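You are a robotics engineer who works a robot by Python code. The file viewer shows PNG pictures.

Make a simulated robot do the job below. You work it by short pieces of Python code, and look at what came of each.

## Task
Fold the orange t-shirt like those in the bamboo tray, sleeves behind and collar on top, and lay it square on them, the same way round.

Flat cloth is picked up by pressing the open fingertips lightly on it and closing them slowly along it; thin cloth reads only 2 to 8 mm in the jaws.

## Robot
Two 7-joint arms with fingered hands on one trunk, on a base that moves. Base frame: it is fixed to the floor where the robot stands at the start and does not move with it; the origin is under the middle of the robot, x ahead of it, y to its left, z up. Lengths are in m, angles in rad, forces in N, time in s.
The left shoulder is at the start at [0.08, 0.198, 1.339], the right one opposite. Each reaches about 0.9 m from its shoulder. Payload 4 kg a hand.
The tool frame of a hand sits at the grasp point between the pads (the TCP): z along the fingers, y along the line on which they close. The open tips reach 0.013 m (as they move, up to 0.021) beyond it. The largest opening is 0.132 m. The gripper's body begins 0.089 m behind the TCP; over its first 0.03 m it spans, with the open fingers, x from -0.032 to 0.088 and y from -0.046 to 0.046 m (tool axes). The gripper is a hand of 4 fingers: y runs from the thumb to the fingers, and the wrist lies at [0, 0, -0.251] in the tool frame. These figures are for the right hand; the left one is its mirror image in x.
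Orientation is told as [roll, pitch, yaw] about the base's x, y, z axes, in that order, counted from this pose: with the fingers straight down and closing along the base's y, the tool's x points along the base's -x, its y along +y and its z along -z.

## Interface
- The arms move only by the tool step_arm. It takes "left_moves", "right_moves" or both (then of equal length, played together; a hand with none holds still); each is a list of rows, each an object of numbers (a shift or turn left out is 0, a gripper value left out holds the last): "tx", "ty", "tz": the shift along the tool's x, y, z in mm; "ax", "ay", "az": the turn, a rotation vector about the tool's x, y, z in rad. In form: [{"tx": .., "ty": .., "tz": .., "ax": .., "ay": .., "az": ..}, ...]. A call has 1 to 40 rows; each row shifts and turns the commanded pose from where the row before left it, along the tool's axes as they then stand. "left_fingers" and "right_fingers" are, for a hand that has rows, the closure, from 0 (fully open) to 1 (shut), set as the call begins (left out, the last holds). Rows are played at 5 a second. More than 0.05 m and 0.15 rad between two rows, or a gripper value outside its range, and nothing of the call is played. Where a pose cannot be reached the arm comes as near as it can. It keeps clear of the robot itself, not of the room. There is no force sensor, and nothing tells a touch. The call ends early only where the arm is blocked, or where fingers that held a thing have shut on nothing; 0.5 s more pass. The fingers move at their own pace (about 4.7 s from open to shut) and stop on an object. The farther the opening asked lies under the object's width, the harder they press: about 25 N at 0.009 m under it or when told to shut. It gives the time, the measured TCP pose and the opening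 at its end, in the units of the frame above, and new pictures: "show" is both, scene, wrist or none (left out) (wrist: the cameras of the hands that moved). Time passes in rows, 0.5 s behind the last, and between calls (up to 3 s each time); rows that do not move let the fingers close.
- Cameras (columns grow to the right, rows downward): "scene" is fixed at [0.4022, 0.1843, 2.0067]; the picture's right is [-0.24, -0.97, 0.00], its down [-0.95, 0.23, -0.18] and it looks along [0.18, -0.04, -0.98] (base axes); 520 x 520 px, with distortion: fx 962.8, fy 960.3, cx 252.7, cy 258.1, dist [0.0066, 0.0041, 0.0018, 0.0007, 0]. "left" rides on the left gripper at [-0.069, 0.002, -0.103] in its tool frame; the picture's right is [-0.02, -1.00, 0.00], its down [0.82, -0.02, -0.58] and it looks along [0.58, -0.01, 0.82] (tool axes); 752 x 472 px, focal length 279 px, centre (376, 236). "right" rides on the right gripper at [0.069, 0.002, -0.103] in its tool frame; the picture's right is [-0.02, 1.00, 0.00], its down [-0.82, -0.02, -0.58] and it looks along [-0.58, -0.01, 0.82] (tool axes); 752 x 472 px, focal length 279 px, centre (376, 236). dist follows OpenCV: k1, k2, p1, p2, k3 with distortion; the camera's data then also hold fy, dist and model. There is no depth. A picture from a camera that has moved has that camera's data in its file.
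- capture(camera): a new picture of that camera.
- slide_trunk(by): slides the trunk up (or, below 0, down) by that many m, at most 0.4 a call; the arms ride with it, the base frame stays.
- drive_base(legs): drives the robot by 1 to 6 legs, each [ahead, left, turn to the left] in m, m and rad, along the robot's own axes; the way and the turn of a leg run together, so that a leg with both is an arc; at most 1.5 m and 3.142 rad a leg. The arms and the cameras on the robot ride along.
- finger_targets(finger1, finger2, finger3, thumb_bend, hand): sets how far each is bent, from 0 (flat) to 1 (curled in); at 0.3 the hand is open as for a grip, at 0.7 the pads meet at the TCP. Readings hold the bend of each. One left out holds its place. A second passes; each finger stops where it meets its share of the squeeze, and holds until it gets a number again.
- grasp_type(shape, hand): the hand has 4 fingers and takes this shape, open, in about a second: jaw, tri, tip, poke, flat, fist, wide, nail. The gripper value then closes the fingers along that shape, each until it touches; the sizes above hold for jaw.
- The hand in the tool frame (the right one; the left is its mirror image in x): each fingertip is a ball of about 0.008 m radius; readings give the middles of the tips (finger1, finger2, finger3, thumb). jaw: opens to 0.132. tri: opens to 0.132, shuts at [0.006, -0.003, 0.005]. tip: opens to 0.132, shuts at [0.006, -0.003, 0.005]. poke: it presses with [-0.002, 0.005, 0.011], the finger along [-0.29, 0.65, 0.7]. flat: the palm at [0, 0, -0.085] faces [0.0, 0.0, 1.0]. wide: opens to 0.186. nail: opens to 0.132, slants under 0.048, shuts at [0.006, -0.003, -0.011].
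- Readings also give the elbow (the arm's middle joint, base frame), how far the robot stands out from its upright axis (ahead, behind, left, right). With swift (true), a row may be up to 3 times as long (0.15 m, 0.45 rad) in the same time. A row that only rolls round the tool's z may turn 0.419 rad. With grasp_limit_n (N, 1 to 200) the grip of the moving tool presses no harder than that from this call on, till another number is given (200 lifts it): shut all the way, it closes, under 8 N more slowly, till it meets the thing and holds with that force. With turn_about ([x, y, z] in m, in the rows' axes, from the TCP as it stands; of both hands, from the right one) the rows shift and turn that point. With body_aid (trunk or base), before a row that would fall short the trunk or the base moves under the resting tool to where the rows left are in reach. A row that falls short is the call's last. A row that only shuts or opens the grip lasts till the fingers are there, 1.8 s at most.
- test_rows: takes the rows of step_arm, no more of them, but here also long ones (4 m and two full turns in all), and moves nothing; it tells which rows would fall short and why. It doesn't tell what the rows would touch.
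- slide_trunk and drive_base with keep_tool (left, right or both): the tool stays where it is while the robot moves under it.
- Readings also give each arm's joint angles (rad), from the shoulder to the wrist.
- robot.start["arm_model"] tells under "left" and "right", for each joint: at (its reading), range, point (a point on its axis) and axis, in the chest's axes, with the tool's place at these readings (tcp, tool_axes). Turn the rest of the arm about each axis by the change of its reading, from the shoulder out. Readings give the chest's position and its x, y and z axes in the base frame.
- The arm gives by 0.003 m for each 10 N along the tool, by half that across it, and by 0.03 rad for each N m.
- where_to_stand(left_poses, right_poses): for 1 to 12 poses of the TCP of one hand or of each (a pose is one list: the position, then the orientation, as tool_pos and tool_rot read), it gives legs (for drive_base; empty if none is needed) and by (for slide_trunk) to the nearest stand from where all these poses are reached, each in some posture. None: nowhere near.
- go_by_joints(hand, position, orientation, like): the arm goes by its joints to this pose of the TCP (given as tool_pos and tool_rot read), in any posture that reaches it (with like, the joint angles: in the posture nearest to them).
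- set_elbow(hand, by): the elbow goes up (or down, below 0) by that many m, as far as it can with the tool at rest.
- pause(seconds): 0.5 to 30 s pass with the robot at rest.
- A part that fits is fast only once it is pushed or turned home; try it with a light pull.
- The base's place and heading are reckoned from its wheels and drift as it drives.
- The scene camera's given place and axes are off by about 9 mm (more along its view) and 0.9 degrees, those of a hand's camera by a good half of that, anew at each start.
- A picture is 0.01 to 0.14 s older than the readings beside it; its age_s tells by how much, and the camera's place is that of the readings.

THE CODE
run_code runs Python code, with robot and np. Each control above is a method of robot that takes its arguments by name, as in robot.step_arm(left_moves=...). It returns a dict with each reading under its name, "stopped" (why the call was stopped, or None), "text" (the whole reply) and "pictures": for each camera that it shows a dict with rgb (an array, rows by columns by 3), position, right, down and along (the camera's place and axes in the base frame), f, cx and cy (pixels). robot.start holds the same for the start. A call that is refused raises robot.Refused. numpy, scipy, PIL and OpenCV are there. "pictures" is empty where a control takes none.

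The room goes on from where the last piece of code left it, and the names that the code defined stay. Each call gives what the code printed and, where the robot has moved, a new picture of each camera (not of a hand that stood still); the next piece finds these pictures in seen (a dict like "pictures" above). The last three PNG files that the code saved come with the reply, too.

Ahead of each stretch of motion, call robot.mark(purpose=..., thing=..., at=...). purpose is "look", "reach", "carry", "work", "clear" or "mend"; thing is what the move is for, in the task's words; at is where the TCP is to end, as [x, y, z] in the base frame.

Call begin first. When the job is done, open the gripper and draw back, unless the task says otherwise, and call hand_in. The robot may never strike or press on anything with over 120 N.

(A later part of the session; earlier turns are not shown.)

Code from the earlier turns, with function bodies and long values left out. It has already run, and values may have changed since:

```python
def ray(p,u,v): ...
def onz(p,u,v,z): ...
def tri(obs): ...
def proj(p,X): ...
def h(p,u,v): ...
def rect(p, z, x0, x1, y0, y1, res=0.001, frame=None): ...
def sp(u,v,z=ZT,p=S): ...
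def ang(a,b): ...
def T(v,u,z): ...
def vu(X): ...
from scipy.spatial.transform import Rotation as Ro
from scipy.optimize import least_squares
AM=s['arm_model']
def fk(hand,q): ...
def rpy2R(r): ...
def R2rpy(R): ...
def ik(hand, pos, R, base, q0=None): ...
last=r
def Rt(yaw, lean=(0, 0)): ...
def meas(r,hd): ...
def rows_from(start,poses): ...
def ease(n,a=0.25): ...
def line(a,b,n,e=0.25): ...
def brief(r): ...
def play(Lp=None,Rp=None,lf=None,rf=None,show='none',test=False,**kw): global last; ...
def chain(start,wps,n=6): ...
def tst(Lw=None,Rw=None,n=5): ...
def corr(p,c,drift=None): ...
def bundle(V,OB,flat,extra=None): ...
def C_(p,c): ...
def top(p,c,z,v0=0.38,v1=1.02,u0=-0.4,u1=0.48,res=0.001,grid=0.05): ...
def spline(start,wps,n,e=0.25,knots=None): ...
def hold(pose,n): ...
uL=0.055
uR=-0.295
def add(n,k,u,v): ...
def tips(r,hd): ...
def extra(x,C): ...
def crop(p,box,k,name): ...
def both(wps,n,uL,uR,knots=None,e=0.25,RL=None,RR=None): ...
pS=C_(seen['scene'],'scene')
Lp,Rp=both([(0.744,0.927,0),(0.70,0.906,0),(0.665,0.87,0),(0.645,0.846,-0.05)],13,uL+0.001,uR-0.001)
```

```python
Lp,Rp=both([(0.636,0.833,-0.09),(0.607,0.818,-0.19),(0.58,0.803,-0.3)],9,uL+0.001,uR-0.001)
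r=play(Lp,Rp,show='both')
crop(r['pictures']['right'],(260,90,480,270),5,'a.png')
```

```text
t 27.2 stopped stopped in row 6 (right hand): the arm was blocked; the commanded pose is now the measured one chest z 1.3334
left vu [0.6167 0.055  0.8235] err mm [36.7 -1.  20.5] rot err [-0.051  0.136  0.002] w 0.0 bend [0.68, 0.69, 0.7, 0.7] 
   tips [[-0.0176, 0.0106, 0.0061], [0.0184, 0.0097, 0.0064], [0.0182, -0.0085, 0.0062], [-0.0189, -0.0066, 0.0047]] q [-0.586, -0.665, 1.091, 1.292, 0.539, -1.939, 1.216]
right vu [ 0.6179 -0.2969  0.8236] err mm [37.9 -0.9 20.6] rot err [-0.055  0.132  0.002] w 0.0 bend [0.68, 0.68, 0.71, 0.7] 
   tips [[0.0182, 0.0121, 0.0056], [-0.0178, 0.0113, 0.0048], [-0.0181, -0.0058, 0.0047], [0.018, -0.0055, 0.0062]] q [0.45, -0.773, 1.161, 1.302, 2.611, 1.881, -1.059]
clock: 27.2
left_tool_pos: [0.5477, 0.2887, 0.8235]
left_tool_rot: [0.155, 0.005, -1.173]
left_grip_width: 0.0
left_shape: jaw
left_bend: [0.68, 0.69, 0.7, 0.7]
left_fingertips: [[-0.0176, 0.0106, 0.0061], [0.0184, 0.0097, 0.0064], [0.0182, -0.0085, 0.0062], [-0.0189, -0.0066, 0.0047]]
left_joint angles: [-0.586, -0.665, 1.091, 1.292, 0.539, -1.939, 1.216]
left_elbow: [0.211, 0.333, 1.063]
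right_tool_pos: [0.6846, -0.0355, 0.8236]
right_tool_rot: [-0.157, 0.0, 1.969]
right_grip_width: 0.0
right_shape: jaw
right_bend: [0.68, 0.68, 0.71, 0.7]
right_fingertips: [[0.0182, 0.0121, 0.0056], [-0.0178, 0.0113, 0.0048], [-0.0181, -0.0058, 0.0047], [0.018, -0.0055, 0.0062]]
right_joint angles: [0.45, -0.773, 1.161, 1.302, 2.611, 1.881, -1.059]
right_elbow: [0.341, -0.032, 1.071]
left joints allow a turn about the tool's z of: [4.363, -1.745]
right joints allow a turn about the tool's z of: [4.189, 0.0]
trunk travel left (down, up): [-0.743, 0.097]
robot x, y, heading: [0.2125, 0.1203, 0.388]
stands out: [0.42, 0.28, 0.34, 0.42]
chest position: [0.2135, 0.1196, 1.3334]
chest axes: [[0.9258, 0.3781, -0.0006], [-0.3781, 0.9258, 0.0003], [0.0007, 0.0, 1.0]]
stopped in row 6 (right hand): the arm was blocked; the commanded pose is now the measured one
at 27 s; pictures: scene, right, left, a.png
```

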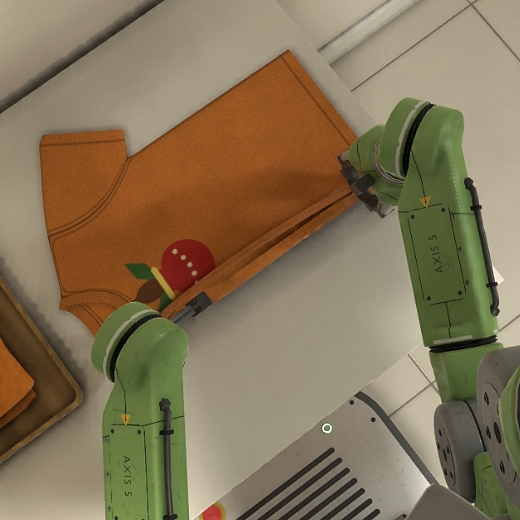

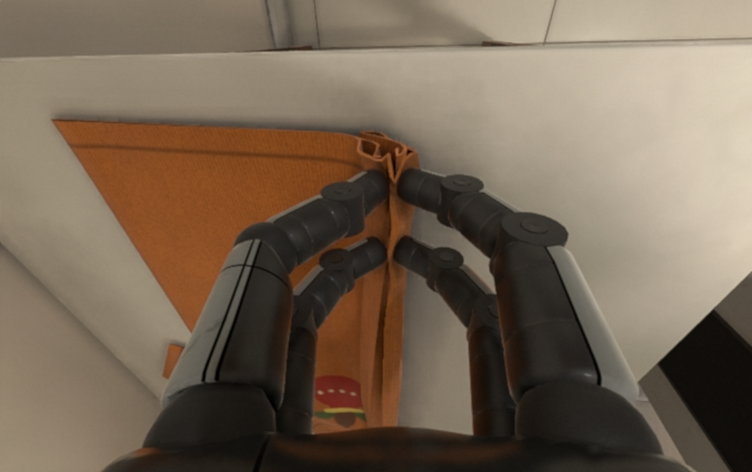

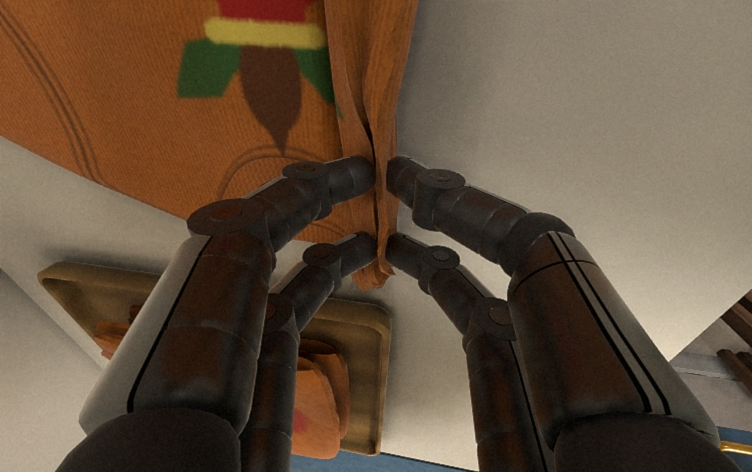

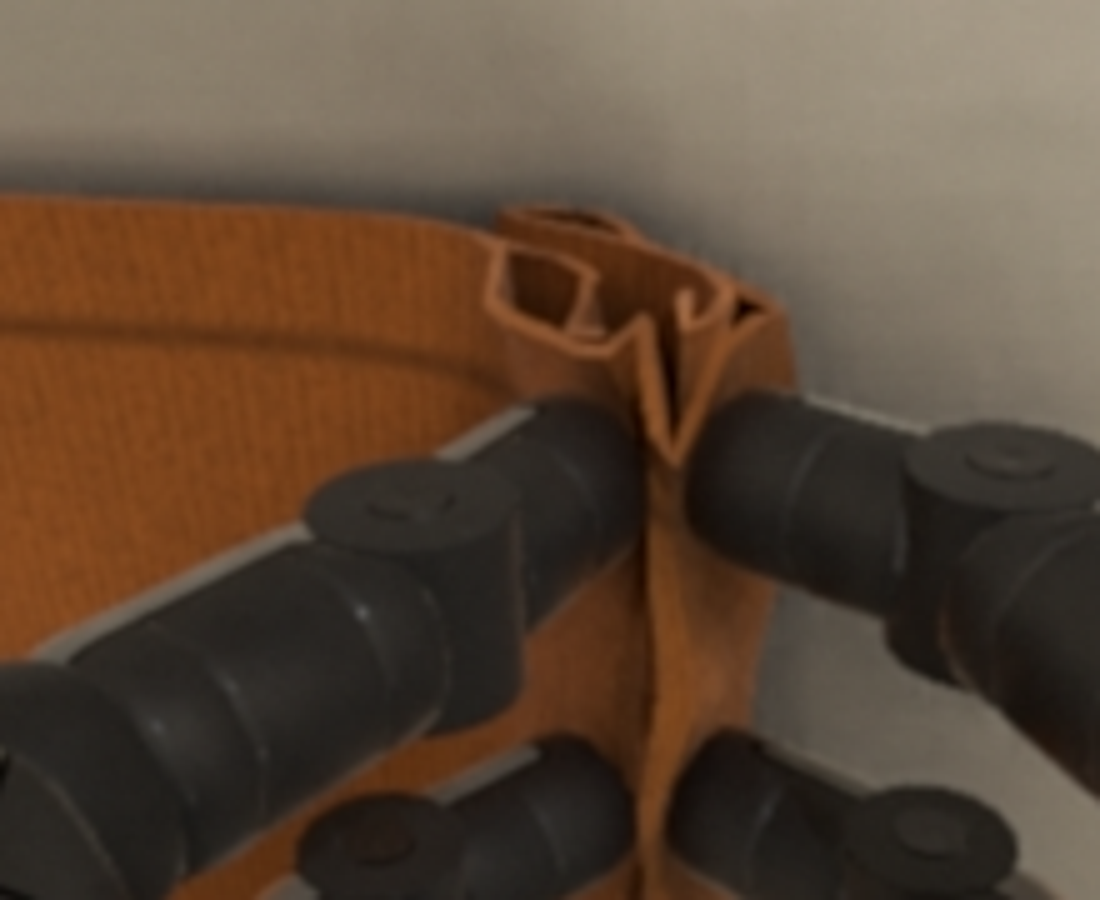

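```python
cmd={hd:meas(last,hd) for hd in('left','right')}
Lp,Rp=both([(0.601,0.816,-0.08),(0.588,0.802,-0.02)],6,uL+0.001,uR-0.001)
t=play(Lp,Rp,test=True)
if 'every row' in t['text']:
    robot.mark(purpose='work',thing='orange t-shirt, near side and sleeve',at=list(T(0.588,uL,0.802)))
    r=play(Lp,Rp,show='both')
    crop(r['pictures']['right'],(260,90,480,270),5,'a.png')
```

```text
every row is in reach
left fingertips at the last pose, as now bent (base frame): [[0.539, 0.266, 0.796], [0.523, 0.299, 0.796], [0.507, 0.292, 0.796], [0.523, 0.259, 0.797]]
right fingertips at the last pose, as now bent (base frame): [[0.653, -0.068, 0.797], [0.64, -0.034, 0.797], [0.656, -0.027, 0.797], [0.669, -0.061, 0.796]]
t 27.9 stopped stopped in row 2 (right hand): the arm was blocked; the commanded pose is now the measured one chest z 1.3329
left vu [0.6157 0.0544 0.8232] err mm [27.7 -1.6 21.2] rot err [ 0.055 -0.118  0.001] w 0.0 bend [0.68, 0.69, 0.7, 0.7] 
   tips [[-0.0176, 0.0106, 0.0061], [0.0184, 0.0097, 0.0064], [0.0182, -0.0085, 0.0062], [-0.0189, -0.0066, 0.0047]] q [-0.588, -0.667, 1.096, 1.288, 0.545, -1.944, 1.222]
right vu [ 0.6186 -0.2973  0.8241] err mm [30.6 -1.3 22.1] rot err [ 0.052 -0.124  0.003] w 0.0 bend [0.68, 0.68, 0.71, 0.7] 
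   tips [[0.0182, 0.0121, 0.0056], [-0.0178, 0.0113, 0.0048], [-0.0181, -0.0058, 0.0047], [0.018, -0.0055, 0.0062]] q [0.449, -0.771, 1.162, 1.302, 2.606, 1.887, -1.061]
clock: 27.9
left_tool_pos: [0.547, 0.2878, 0.8232]
left_tool_rot: [0.15, 0.005, -1.173]
left_grip_width: 0.0
left_shape: jaw
left_bend: [0.68, 0.69, 0.7, 0.7]
left_fingertips: [[-0.0176, 0.0106, 0.0061], [0.0184, 0.0097, 0.0064], [0.0182, -0.0085, 0.0062], [-0.0189, -0.0066, 0.0047]]
left_joint angles: [-0.588, -0.667, 1.096, 1.288, 0.545, -1.944, 1.222]
left_elbow: [0.211, 0.333, 1.063]
right_tool_pos: [0.6854, -0.0356, 0.8241]
right_tool_rot: [-0.155, 0.0, 1.97]
right_grip_width: 0.0
right_shape: jaw
right_bend: [0.68, 0.68, 0.71, 0.7]
right_fingertips: [[0.0182, 0.0121, 0.0056], [-0.0178, 0.0113, 0.0048], [-0.0181, -0.0058, 0.0047], [0.018, -0.0055, 0.0062]]
right_joint angles: [0.449, -0.771, 1.162, 1.302, 2.606, 1.887, -1.061]
right_elbow: [0.342, -0.032, 1.071]
left joints allow a turn about the tool's z of: [4.363, -1.745]
right joints allow a turn about the tool's z of: [4.189, 0.0]
trunk travel left (down, up): [-0.743, 0.097]
robot x, y, heading: [0.2125, 0.1203, 0.388]
stands out: [0.42, 0.28, 0.34, 0.42]
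chest position: [0.214, 0.1196, 1.3329]
chest axes: [[0.9258, 0.3781, -0.001], [-0.3781, 0.9258, 0.0004], [0.001, 0.0, 1.0]]
stopped in row 2 (right hand): the arm was blocked; the commanded pose is now the measured one
at 28 s; pictures: scene, a.png
```

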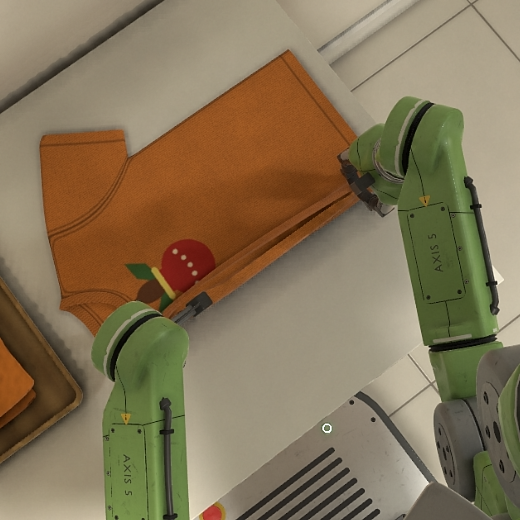

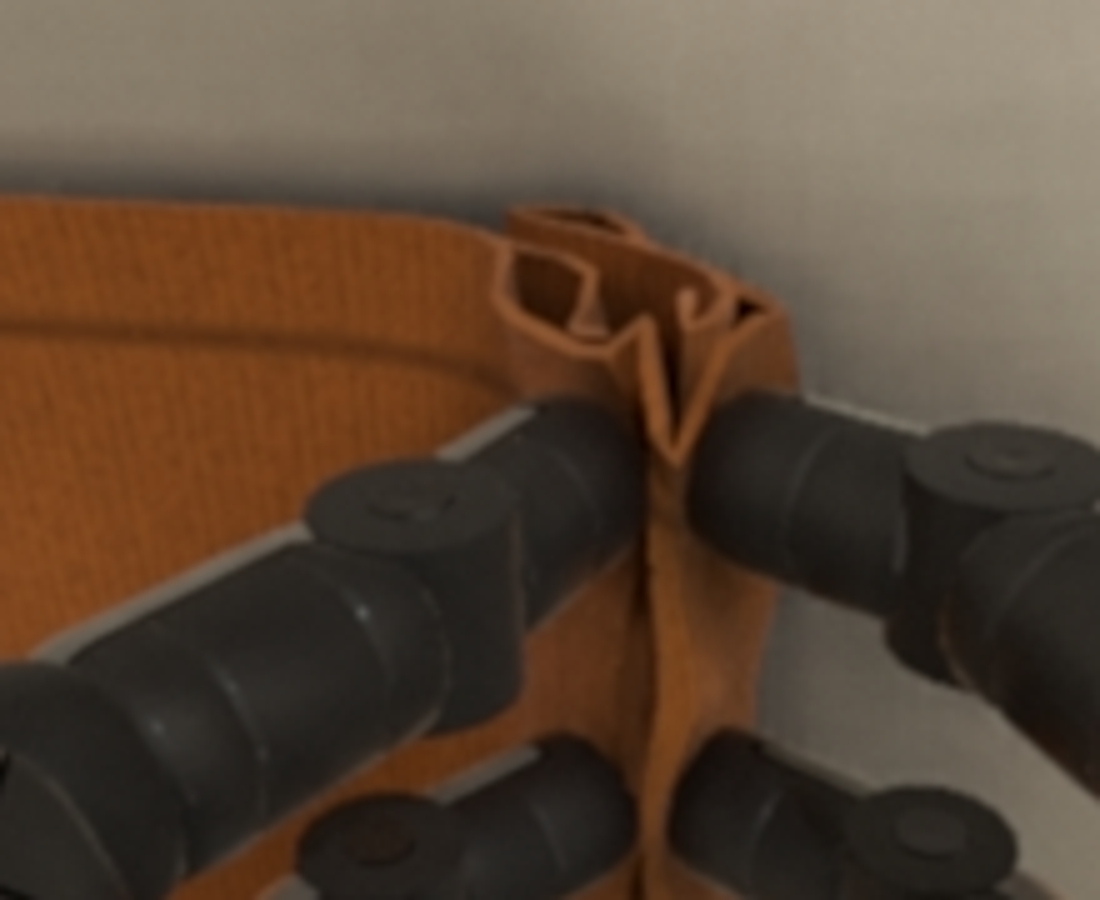

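```python
q=np.array(last['right_joint angles']);p,R,pts=fk('right',q);print(pts,p)
rg=np.array(AM['right']['range'])
def ik2(hand,p,Rw,q0,j2):
    rg=np.array(AM[hand]['range'])
    def f(q):
        a,b,_=fk(hand,q);return np.r_[a-p,0.2*Ro.from_matrix(b@Rw.T).as_rotvec(),0.1*(q[1]-j2)]
    r=least_squares(f,np.clip(q0,rg[:,0]+1e-3,rg[:,1]-1e-3),bounds=(rg[:,0],rg[:,1]));return r.x,np.linalg.norm(r.fun)
for j2 in(-0.8,-0.7,-0.6,-0.5,-0.4,-0.3):
    qq,e=ik2('right',p,R,q,j2);print(qq.round(2),round(e,4),fk('right',qq)[2][2:4].round(3).tolist())
for v,z,ln in[(0.6186,0.8241,-0.1),(0.6186,0.81,-0.155),(0.60,0.8241,-0.155),(0.58,0.803,-0.3),(0.56,0.803,-0.3)]:
    print(v,z,ln);cmd={hd:meas(last,hd) for hd in('left','right')};tst(Rw=[(T(v,uR,z),Rt(np.pi/2,(ln,0)))])
```

```text
[[ 0.0781 -0.1984  0.1002]
 [ 0.0782 -0.1983  0.0001]
 [-0.027  -0.1474 -0.1204]
 [ 0.0609 -0.1895 -0.2619]
 [ 0.1521 -0.2335 -0.2857]
 [ 0.3375 -0.323  -0.2601]
 [ 0.3485 -0.3228 -0.3293]] [ 0.3768 -0.3223 -0.5085]
[ 0.45 -0.8   1.22  1.26  2.62  1.86 -1.05] 0.0 [[-0.03, -0.146, -0.117], [0.061, -0.19, -0.256]]
[ 0.45 -0.7   1.03  1.4   2.57  1.95 -1.09] 0.0 [[-0.019, -0.151, -0.128], [0.061, -0.19, -0.275]]
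[ 0.45 -0.6   0.85  1.54  2.53  2.03 -1.13] 0.0 [[-0.007, -0.157, -0.139], [0.062, -0.19, -0.292]]
[ 0.45 -0.5   0.67  1.67  2.49  2.1  -1.16] 0.0 [[0.006, -0.163, -0.147], [0.064, -0.191, -0.307]]
[ 0.45 -0.4   0.49  1.79  2.46  2.16 -1.2 ] 0.0 [[0.02, -0.17, -0.155], [0.066, -0.192, -0.319]]
[ 0.45 -0.3   0.31  1.9   2.43  2.21 -1.23] 0.0 [[0.034, -0.177, -0.16], [0.068, -0.193, -0.328]]
0.6186 0.8241 -0.1
every row is in reach
0.6186 0.81 -0.155
every row is in reach
0.6 0.8241 -0.155
every row is in reach
0.58 0.803 -0.3
every row is in reach
0.56 0.803 -0.3
every row is in reach
at 28 s; pictures: scene
```

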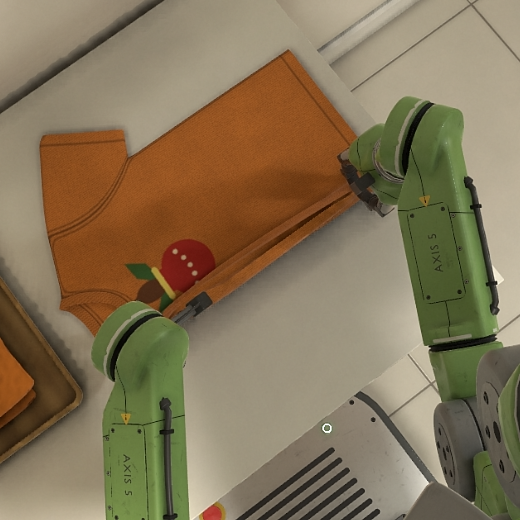

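```python
robot.mark(purpose='mend',thing='right elbow clear of the trunk',at=list(last['right_tool_pos']))
r=robot.set_elbow(hand='right',by=-0.045);last=r;brief(r);print(r['right_elbow'],r['text'][-400:])
```

```text
t 28.9 stopped None chest z 1.3331
left vu [0.6156 0.0545 0.8232] err mm [-0.1  0.   0. ] rot err [0. 0. 0.] w 0.0 bend [0.68, 0.69, 0.7, 0.7] 
   tips [[-0.0176, 0.0106, 0.0061], [0.0184, 0.0097, 0.0064], [0.0182, -0.0085, 0.0062], [-0.0189, -0.0066, 0.0047]] q [-0.588, -0.667, 1.094, 1.288, 0.545, -1.944, 1.222]
right vu [ 0.6187 -0.2974  0.8242] err mm [ 0.1 -0.   0.1] rot err [0. 0. 0.] w 0.0 bend [0.68, 0.68, 0.71, 0.7] 
   tips [[0.0182, 0.0121, 0.0056], [-0.0178, 0.0113, 0.0048], [-0.0181, -0.0058, 0.0047], [0.018, -0.0055, 0.0062]] q [0.449, -0.749, 1.121, 1.335, 2.597, 1.906, -1.07]
[0.342, -0.032, 1.067] 58, 0.0047], [0.018, -0.0055, 0.0062]]
right_joint angles: [0.449, -0.749, 1.121, 1.335, 2.597, 1.906, -1.07]
right_elbow: [0.342, -0.032, 1.067]
trunk travel left (down, up): [-0.743, 0.097]
robot x, y, heading: [0.2125, 0.1203, 0.388]
stands out: [0.42, 0.28, 0.34, 0.42]
chest position: [0.2139, 0.1196, 1.3331]
chest axes: [[0.9258, 0.3781, -0.0009], [-0.3781, 0.9258, 0.0004], [0.001, 0.0, 1.0]]
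at 29 s; pictures: scene
```

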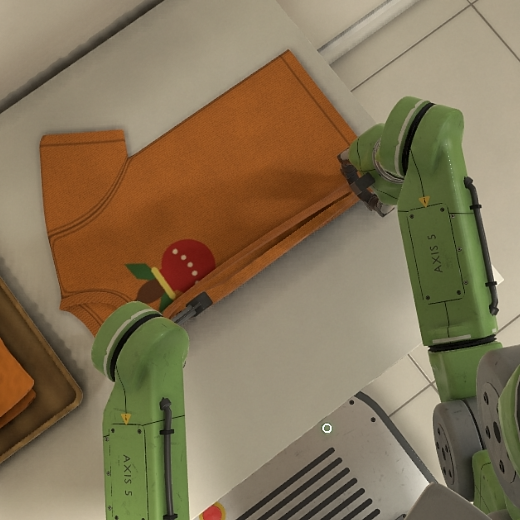

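```python
robot.mark(purpose='mend',thing='room for the right arm',at=list(last['right_tool_pos']))
r=robot.drive_base(legs=[[-0.055,0,0]],keep_tool='both');last=r;brief(r);print(r['text'][-500:])
```

```text
t 31.1 stopped None chest z 1.3331
left vu [0.6178 0.0548 0.8233] err mm [2.1 0.4 0.1] rot err [0. 0. 0.] w 0.0 bend [0.68, 0.69, 0.7, 0.7] 
   tips [[-0.0176, 0.0106, 0.0061], [0.0184, 0.0097, 0.0064], [0.0182, -0.0085, 0.0062], [-0.0189, -0.0066, 0.0047]] q [-0.501, -0.475, 1.056, 1.138, 0.55, -1.936, 1.131]
right vu [ 0.6206 -0.2973  0.824 ] err mm [ 2.1  0.  -0.1] rot err [0. 0. 0.] w 0.0 bend [0.68, 0.68, 0.71, 0.7] 
   tips [[0.0182, 0.0121, 0.0056], [-0.0178, 0.0113, 0.0048], [-0.0181, -0.0058, 0.0047], [0.018, -0.0055, 0.0062]] q [0.379, -0.541, 1.08, 1.18, 2.583, 1.915, -1.004]
 0.71, 0.7]
right_fingertips: [[0.0182, 0.0121, 0.0056], [-0.0178, 0.0113, 0.0048], [-0.0181, -0.0058, 0.0047], [0.018, -0.0055, 0.0062]]
right_joint angles: [0.379, -0.541, 1.08, 1.18, 2.583, 1.915, -1.004]
right_elbow: [0.343, -0.053, 1.064]
trunk travel left (down, up): [-0.743, 0.097]
robot x, y, heading: [0.1634, 0.1025, 0.383]
stands out: [0.48, 0.28, 0.31, 0.42]
chest position: [0.1652, 0.0996, 1.3331]
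chest axes: [[0.9258, 0.378, -0.001], [-0.378, 0.9258, 0.0006], [0.0011, -0.0001, 1.0]]
at 31 s; pictures: scene
```

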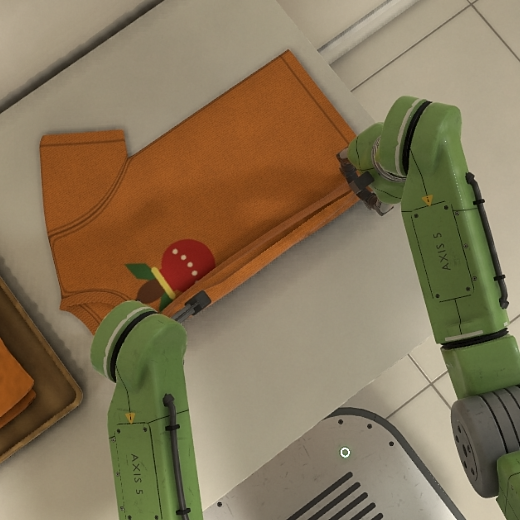

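```python
cmd={hd:meas(last,hd) for hd in('left','right')}
Lp,Rp=both([(0.603,0.816,-0.155),(0.588,0.802,-0.155)],6,uL,uR-0.002)
t=play(Lp,Rp,test=True)
if 'every row' in t['text']:
    robot.mark(purpose='work',thing='orange t-shirt, near side and sleeve',at=list(T(0.588,uL,0.802)))
    r=play(Lp,Rp,show='both')
    crop(r['pictures']['right'],(260,90,480,270),5,'a.png')
```

```text
every row is in reach
left fingertips at the last pose, as now bent (base frame): [[0.54, 0.266, 0.798], [0.524, 0.298, 0.797], [0.508, 0.292, 0.795], [0.524, 0.258, 0.796]]
right fingertips at the last pose, as now bent (base frame): [[0.654, -0.068, 0.795], [0.641, -0.034, 0.795], [0.657, -0.028, 0.798], [0.67, -0.061, 0.797]]
t 32.8 stopped None chest z 1.3331
left vu [0.5888 0.055  0.8025] err mm [0.8 0.  0.5] rot err [ 0.001 -0.002 -0.   ] w 0.0 bend [0.68, 0.69, 0.7, 0.7] 
   tips [[-0.0176, 0.0106, 0.0061], [0.0184, 0.0097, 0.0064], [0.0182, -0.0085, 0.0062], [-0.0189, -0.0066, 0.0047]] q [-0.543, -0.562, 1.031, 1.199, 0.506, -1.859, 1.14]
right vu [ 0.5882 -0.2967  0.8021] err mm [0.2 0.3 0.1] rot err [ 0.001 -0.002  0.003] w 0.0 bend [0.68, 0.68, 0.71, 0.7] 
   tips [[0.0182, 0.0121, 0.0056], [-0.0178, 0.0113, 0.0048], [-0.0181, -0.0058, 0.0047], [0.018, -0.0055, 0.0062]] q [0.417, -0.635, 1.045, 1.253, 2.625, 1.841, -1.009]
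at 33 s; pictures: scene, right, left, a.png
```

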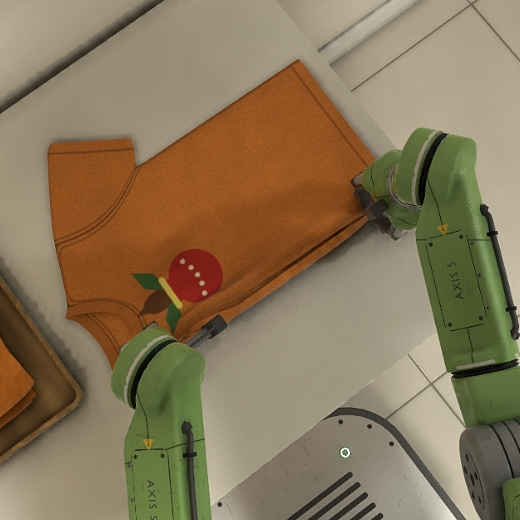

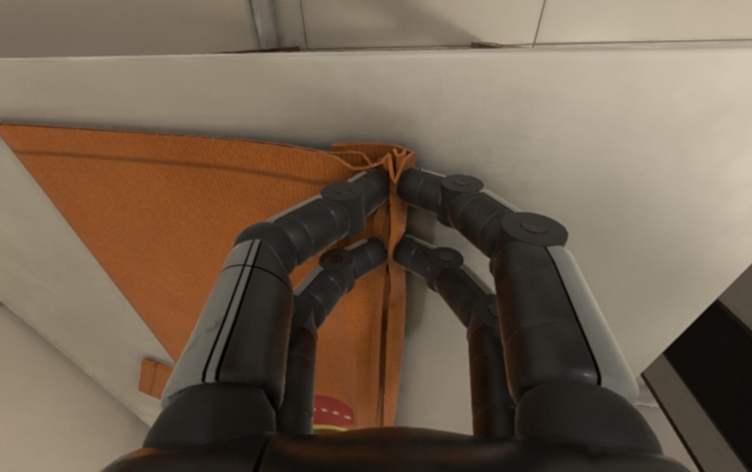

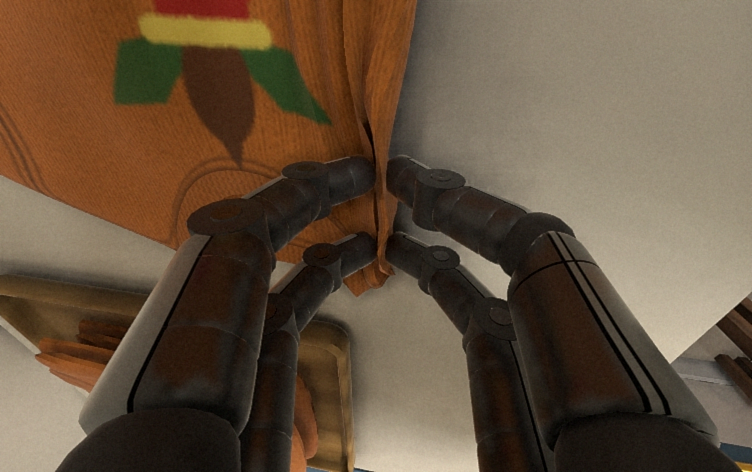

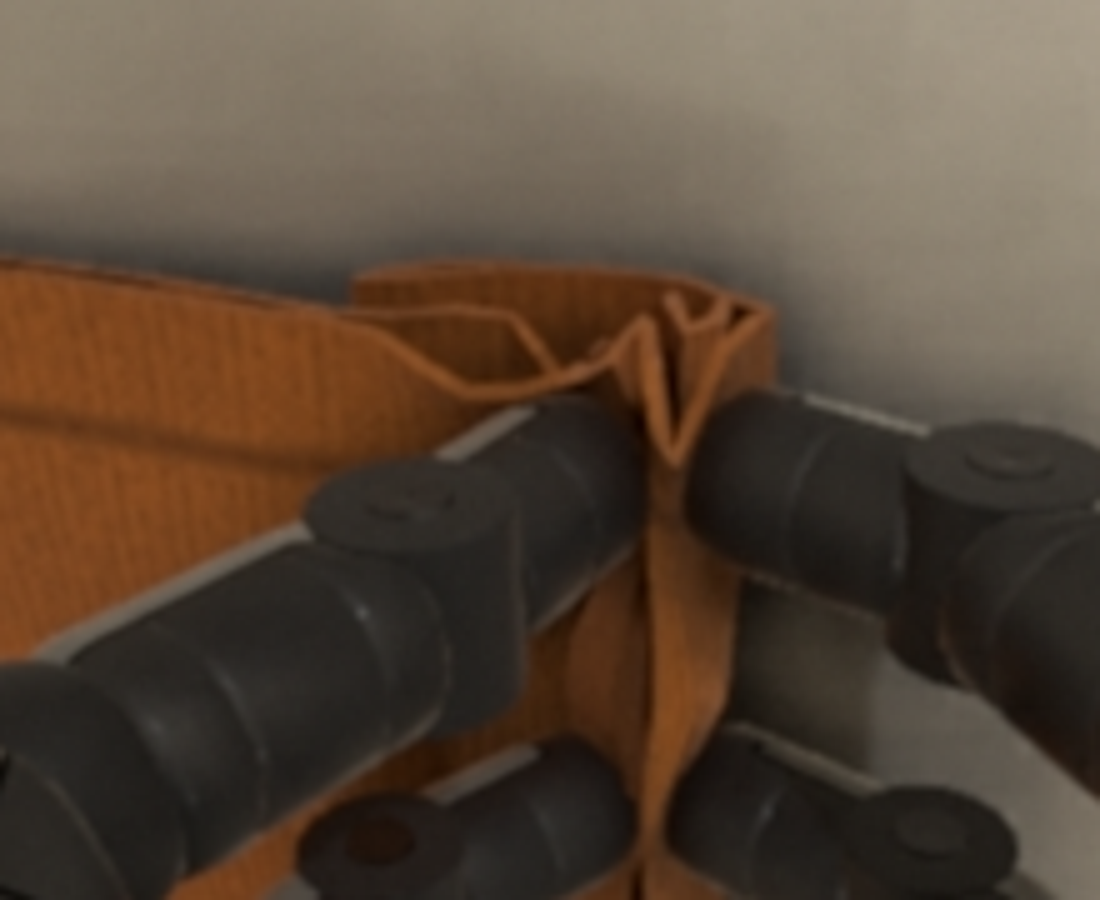

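```python
La,Ra=both([(0.554,0.803,-0.01)],9,uL,uR-0.002,e=0)
c0=dict(cmd);cmd['left']=La[-1];cmd['right']=Ra[-1]
Lb,Rb=both([(0.56,0.84,0),(0.62,0.885,0),(0.68,0.89,0)],10,uL,uR)
cmd=c0
Lp,Rp=La+Lb,Ra+Rb
t=play(Lp,Rp,test=True)
if 'every row' in t['text']:
    robot.mark(purpose='clear',thing='orange t-shirt, near fold',at=list(T(0.68,uL,0.89)))
    r=play(Lp,Rp,lf=0.6,rf=0.6,show='both');P4=r['pictures']
    top(P4['scene'],'scene',0.785,res=0.0008).save('c.png')
    crop(P4['right'],(200,20,620,320),3,'a.png')
```

```text
every row is in reach
left fingertips at the last pose, as now bent (base frame): [[0.623, 0.301, 0.884], [0.608, 0.333, 0.884], [0.592, 0.327, 0.884], [0.608, 0.293, 0.885]]
right fingertips at the last pose, as now bent (base frame): [[0.737, -0.031, 0.885], [0.724, 0.003, 0.885], [0.74, 0.009, 0.885], [0.753, -0.024, 0.884]]
t 37.1 stopped None chest z 1.3331
left vu [0.6802 0.0545 0.8906] err mm [ 0.2 -0.5  0.6] rot err [ 0.004  0.002 -0.   ] w 0.0537 bend [0.54, 0.54, 0.54, 0.54] 
   tips [[-0.0179, 0.0339, 0.0047], [0.0174, 0.0351, 0.0046], [0.0187, -0.0358, 0.0052], [-0.0196, -0.0348, 0.0051]] q [-0.389, -0.157, 1.176, 0.777, 0.806, -2.253, 1.208]
right vu [ 0.6804 -0.2952  0.8896] err mm [ 0.4 -0.2 -0.4] rot err [-0.002 -0.003  0.004] w 0.0533 bend [0.54, 0.54, 0.54, 0.54] 
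   tips [[0.0172, 0.0345, 0.0054], [-0.0179, 0.034, 0.0045], [-0.0182, -0.0343, 0.0053], [0.0177, -0.0353, 0.005]] q [0.286, -0.209, 1.171, 0.857, 2.309, 2.283, -1.127]
at 37 s; pictures: scene, right, left, c.png, a.png
```

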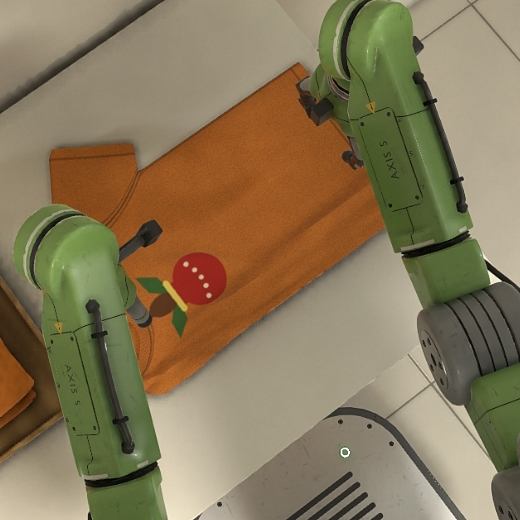

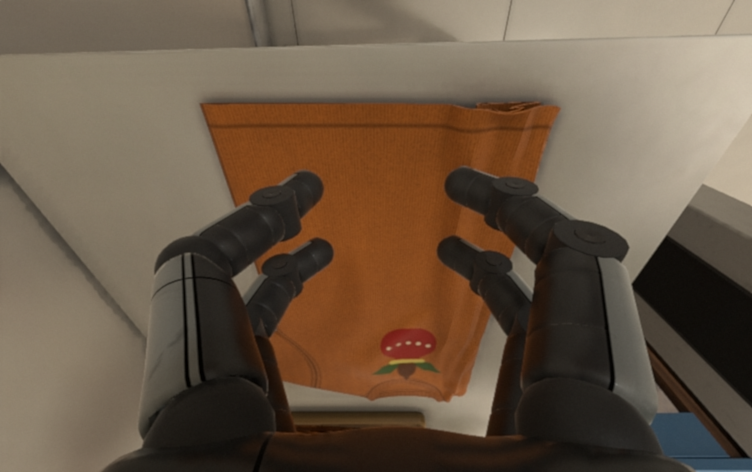

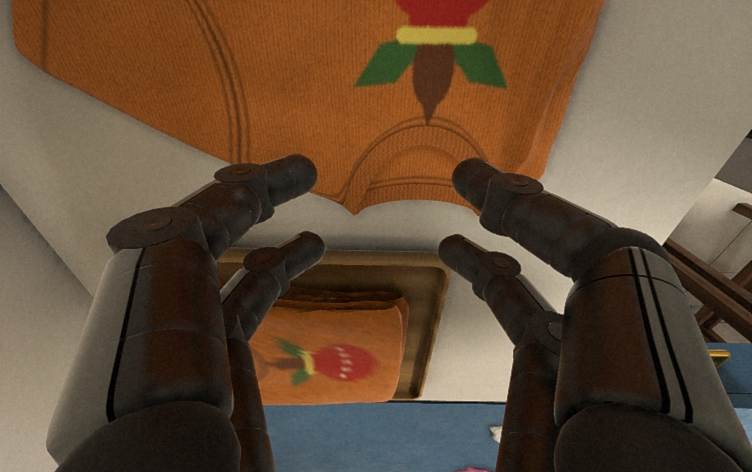

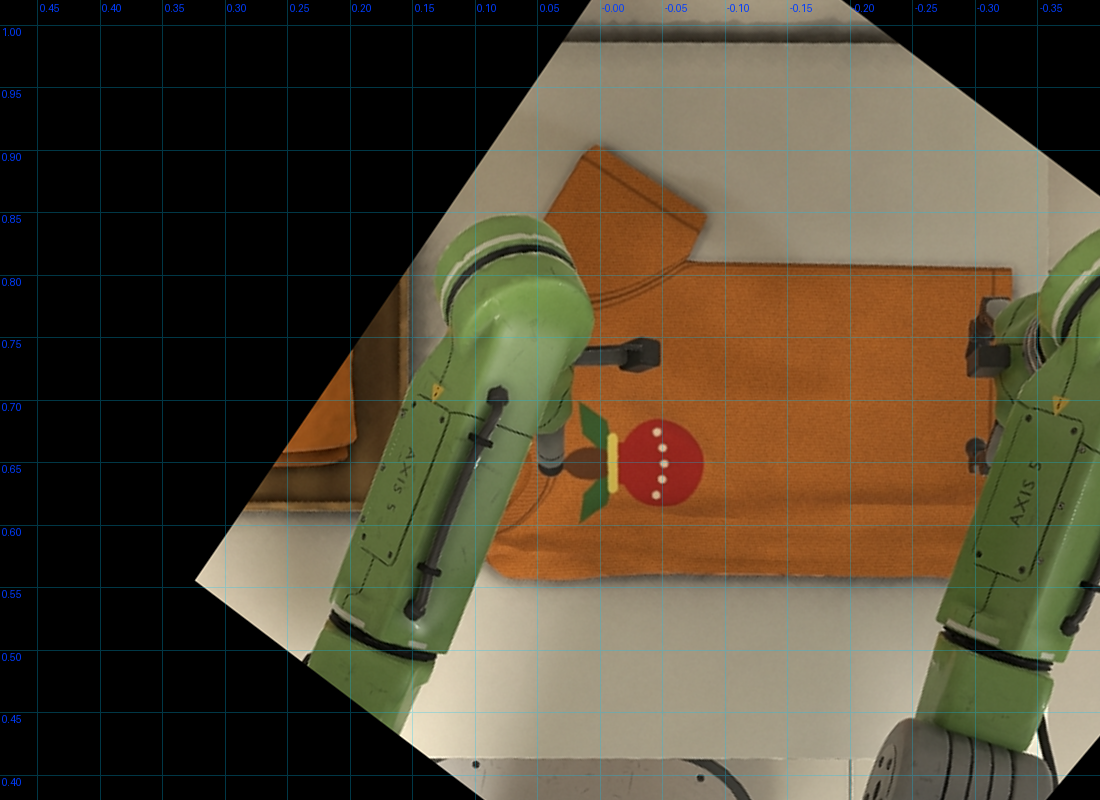

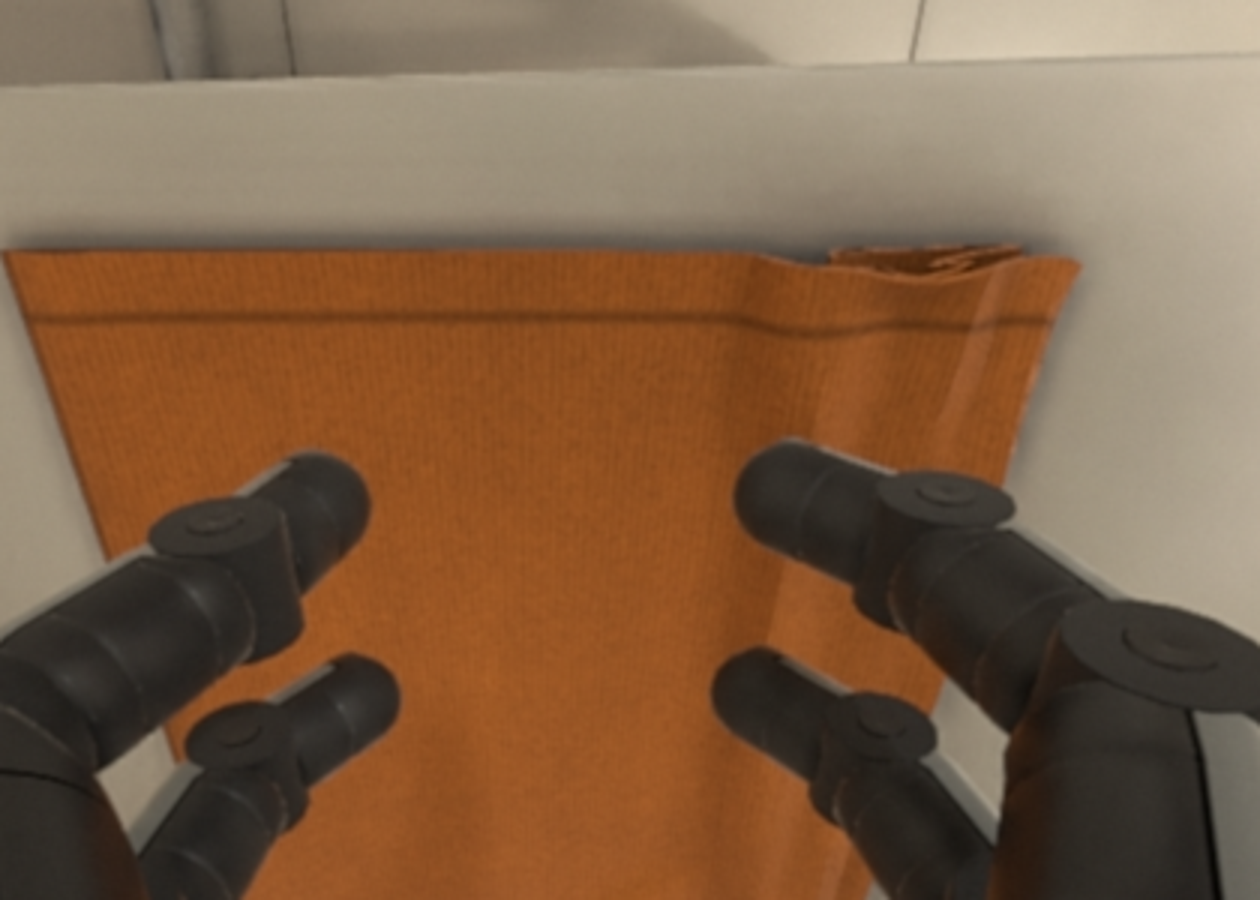

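```python
top(P4['right'],'right',0.785,0.5,0.92,-0.38,0.2,0.0006).save('a.png')
top(P4['left'],'left',0.785,0.5,0.92,-0.1,0.4,0.0006).save('b.png')
crop(P4['right'],(440,85,580,145),9,'c.png')
```

```text
at 37 s; pictures: a.png, b.png, c.png
```

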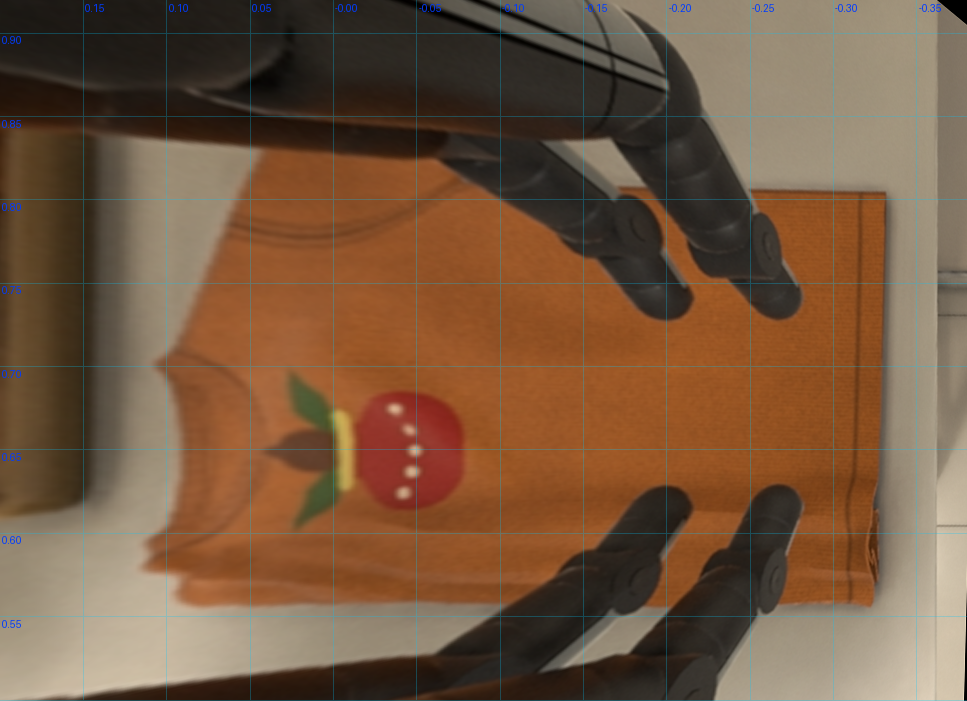

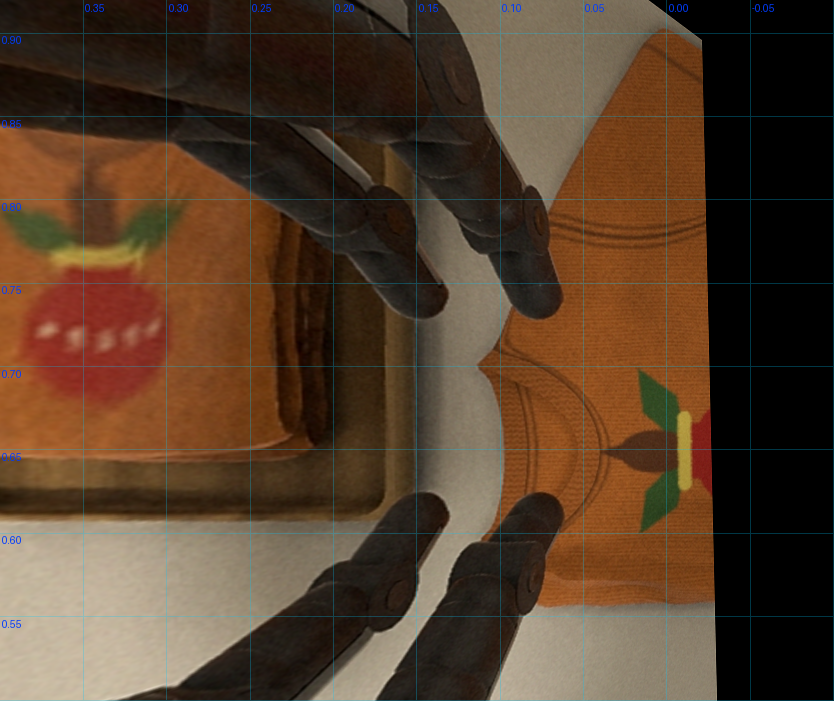

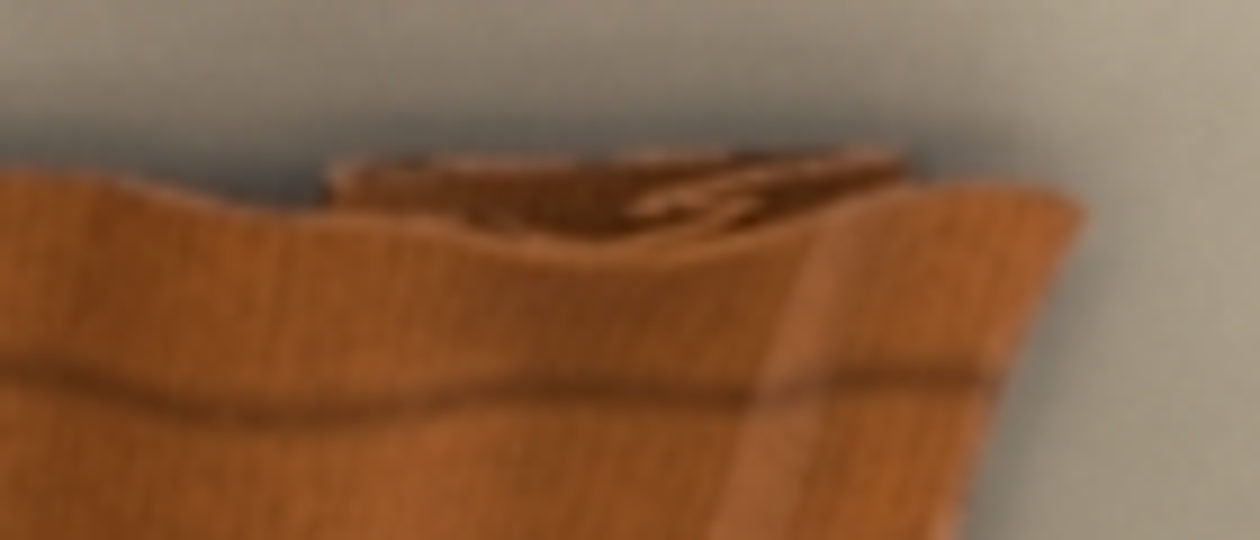

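```python
uL=0.052;uR=-0.299
def both2(Lw,Rw,n,knots=None,e=0.25):
    f=lambda W_,y:[(T(v,u,z),Rt(y,(ln,0))) for v,u,z,ln in W_]
    return spline(cmd['left'],f(Lw,-np.pi/2),n,e,knots),spline(cmd['right'],f(Rw,np.pi/2),n,e,knots)
Lp,Rp=both2([(0.728,uL,0.85,0),(0.738,uL,0.815,0),(0.738,uL,0.7935,0)],[(0.725,uR,0.85,0),(0.734,uR,0.815,0),(0.734,uR,0.7935,0)],11)
t=play(Lp,Rp,test=True)
if 'every row' in t['text']:
    robot.mark(purpose='reach',thing='orange t-shirt, far side',at=list(T(0.738,uL,0.795)))
    r=play(Lp,Rp)
    ok=all(0.0008<meas(r,hd)[0][2]-0.7935<0.006 for hd in cmd) and not r['stopped']
    if ok:
        robot.mark(purpose='work',thing='orange t-shirt, far side and sleeve',at=list(T(0.714,uL,0.797)))
        Lp,Rp=both2([(0.714,uL,0.7940,0)],[(0.710,uR,0.7940,0)],8,e=0)
        r=play(Lp+Lp[-1:]*2,Rp+Rp[-1:]*2,lf=1,rf=1,show='both')
        crop(r['pictures']['right'],(290,110,490,270),5,'a.png')
```

```text
every row is in reach
left fingertips at the last pose, as now bent (base frame): [[0.701, 0.33, 0.789], [0.687, 0.363, 0.789], [0.622, 0.336, 0.789], [0.636, 0.302, 0.789]]
right fingertips at the last pose, as now bent (base frame): [[0.768, -0.022, 0.789], [0.754, 0.011, 0.789], [0.817, 0.037, 0.789], [0.832, 0.004, 0.789]]
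t 39.6 stopped None chest z 1.3354
left vu [0.7385 0.0515 0.7956] err mm [ 0.5 -0.5  2.1] rot err [ 0.005 -0.002 -0.   ] w 0.0536 bend [0.54, 0.54, 0.54, 0.54] 
   tips [[-0.0179, 0.0339, 0.0047], [0.0174, 0.0351, 0.0046], [0.0187, -0.0358, 0.0052], [-0.0196, -0.0348, 0.0051]] q [-0.351, 0.225, 0.703, 0.59, 0.572, -1.833, 0.935]
right vu [ 0.7344 -0.2994  0.7956] err mm [ 0.4 -0.4  2.1] rot err [-0.001 -0.003  0.002] w 0.0536 bend [0.54, 0.54, 0.54, 0.54] 
   tips [[0.0172, 0.0345, 0.0054], [-0.018, 0.0352, 0.0053], [-0.0182, -0.0343, 0.0053], [0.0177, -0.0353, 0.005]] q [0.262, 0.148, 0.742, 0.654, 2.545, 1.871, -0.869]
t 42.0 stopped None chest z 1.3353
left vu [0.7148 0.0516 0.7973] err mm [ 0.8 -0.4  3.3] rot err [ 0.002 -0.005 -0.   ] w 0.0 bend [0.68, 0.69, 0.68, 0.7] 
   tips [[-0.0176, 0.0099, 0.0071], [0.0181, 0.0081, 0.007], [0.0184, -0.01, 0.0066], [-0.0194, -0.0065, 0.0073]] q [-0.367, 0.098, 0.796, 0.658, 0.597, -1.876, 0.974]
right vu [ 0.711  -0.2993  0.7968] err mm [ 1.  -0.3  2.8] rot err [-0.002 -0.006  0.004] w 0.0 bend [0.67, 0.68, 0.68, 0.7] 
   tips [[0.0179, 0.013, 0.0064], [-0.018, 0.0093, 0.0061], [-0.0188, -0.0106, 0.0073], [0.0173, -0.0072, 0.0067]] q [0.276, 0.024, 0.82, 0.733, 2.524, 1.909, -0.902]
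at 42 s; pictures: scene, right, left, a.png
```

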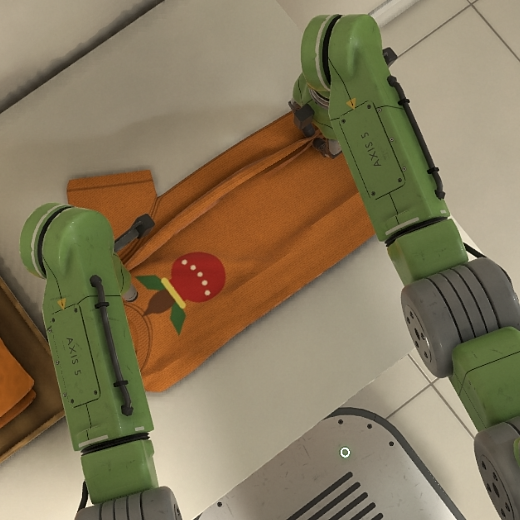

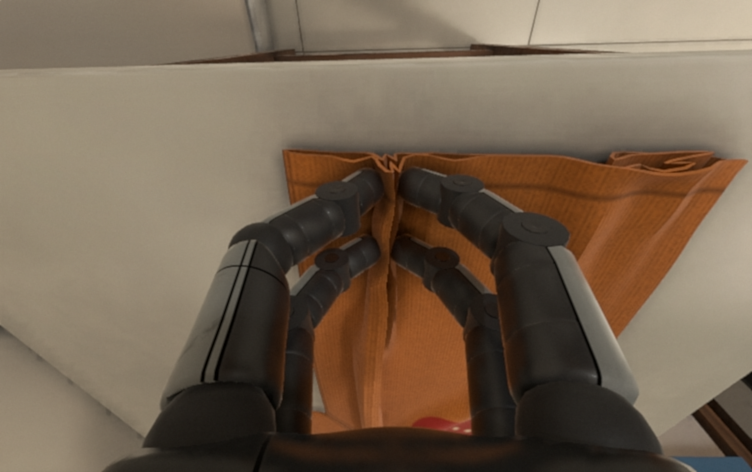

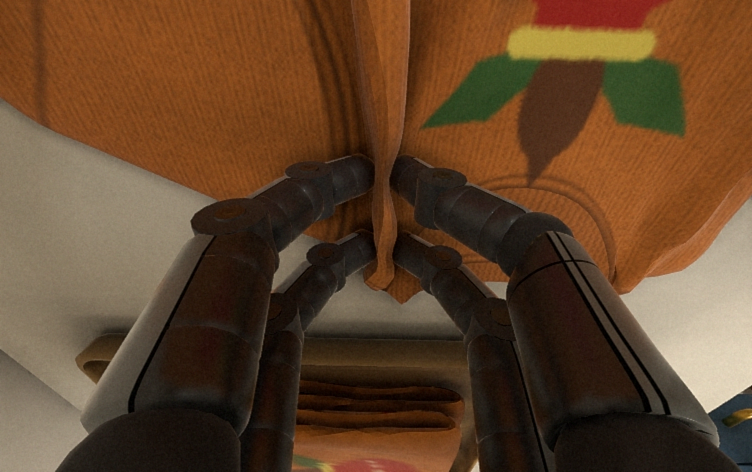

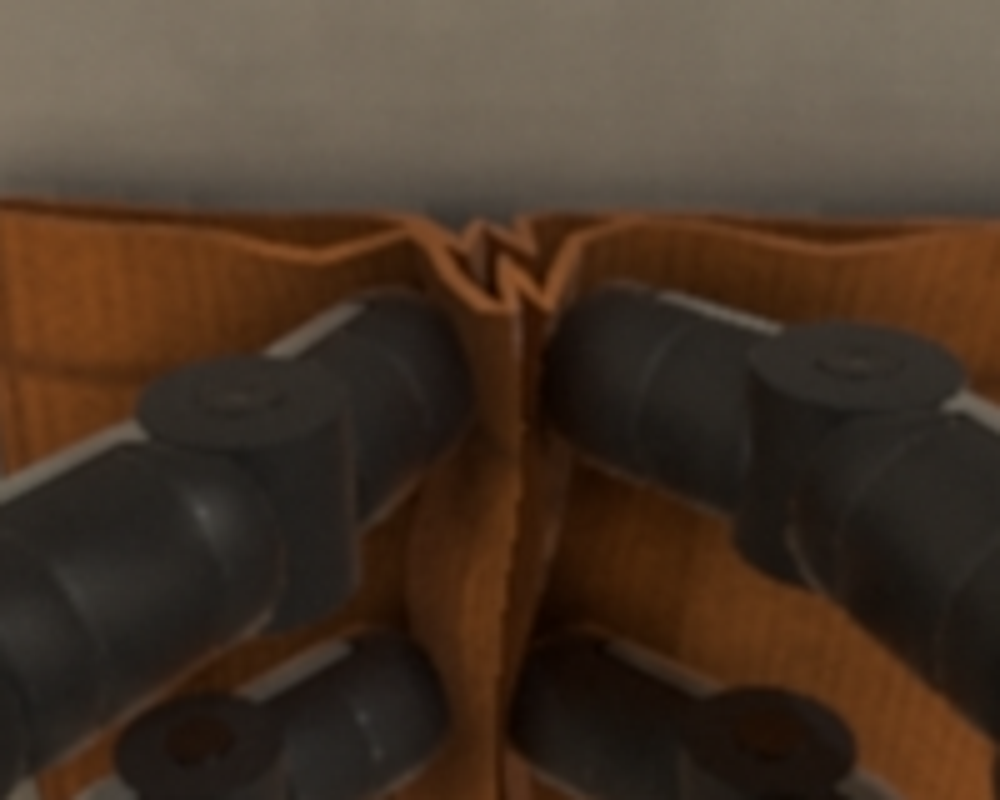

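```python
def base_now(r=None):
    r=r or last;c=vu(r['chest position']);return (c[0],c[1],r['robot x, y, heading'][2],c[2])
def qpath(hand,poses,base=None,step=2):
    q=np.array(last[hand+'_joint angles'])
    for i,(p,R) in enumerate(poses):
        q,e=ik(hand,p,R,base or base_now(),q)
        if i%step==0 or i==len(poses)-1: print(hand,i,vu(p).round(3),q.round(2),round(e,4))
print(base_now())
Lw=[(0.702,uL,0.825,0.02),(0.657,uL,0.887,0.1),(0.60,uL,0.928,0.17),(0.562,uL,0.942,0.2)]
Rw=[(0.699,uR,0.823,0.02),(0.655,uR,0.88,0.1),(0.603,uR,0.915,0.17),(0.568,uR,0.927,0.2)]
Lp,Rp=both2(Lw,Rw,15)
qpath('left',Lp,step=4);qpath('right',Rp,step=4);t=play(Lp,Rp,test=True)
```

```text
(np.float64(0.191178404228495), np.float64(0.028424949545182352), 0.383, np.float64(1.3353))
left 0 [0.712 0.052 0.799] [-0.36  0.09  0.8   0.66  0.61 -1.89  0.98] 0.0
left 4 [0.685 0.052 0.853] [-0.37 -0.04  1.    0.73  0.78 -2.17  1.15] 0.0
left 8 [0.637 0.052 0.905] [-0.4  -0.2   1.21  0.81  1.06 -2.52  1.43] 0.0
left 12 [0.577 0.052 0.938] [-0.44 -0.47  1.54  0.78  1.25 -2.7   1.64] 0.0
left 14 [0.562 0.052 0.942] [-0.46 -0.54  1.59  0.79  1.28 -2.73  1.68] 0.0
right 0 [ 0.709 -0.299  0.799] [ 0.27  0.03  0.82  0.72  2.52  1.92 -0.9 ] 0.0
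right 4 [ 0.683 -0.299  0.848] [ 0.28 -0.09  1.01  0.78  2.36  2.18 -1.06] 0.0
right 8 [ 0.637 -0.299  0.895] [ 0.3  -0.26  1.25  0.8   2.14  2.47 -1.28] 0.0
right 12 [ 0.582 -0.299  0.923] [ 0.33 -0.52  1.54  0.78  1.98  2.63 -1.45] 0.0
right 14 [ 0.568 -0.299  0.927] [ 0.34 -0.59  1.6   0.79  1.96  2.65 -1.48] 0.0
every row is in reach
left fingertips at the last pose, as now bent (base frame): [[0.514, 0.252, 0.934], [0.498, 0.284, 0.935], [0.483, 0.278, 0.938], [0.5, 0.245, 0.938]]
right fingertips at the last pose, as now bent (base frame): [[0.636, -0.078, 0.924], [0.624, -0.044, 0.923], [0.64, -0.037, 0.919], [0.651, -0.072, 0.921]]
at 43 s; pictures: scene
```

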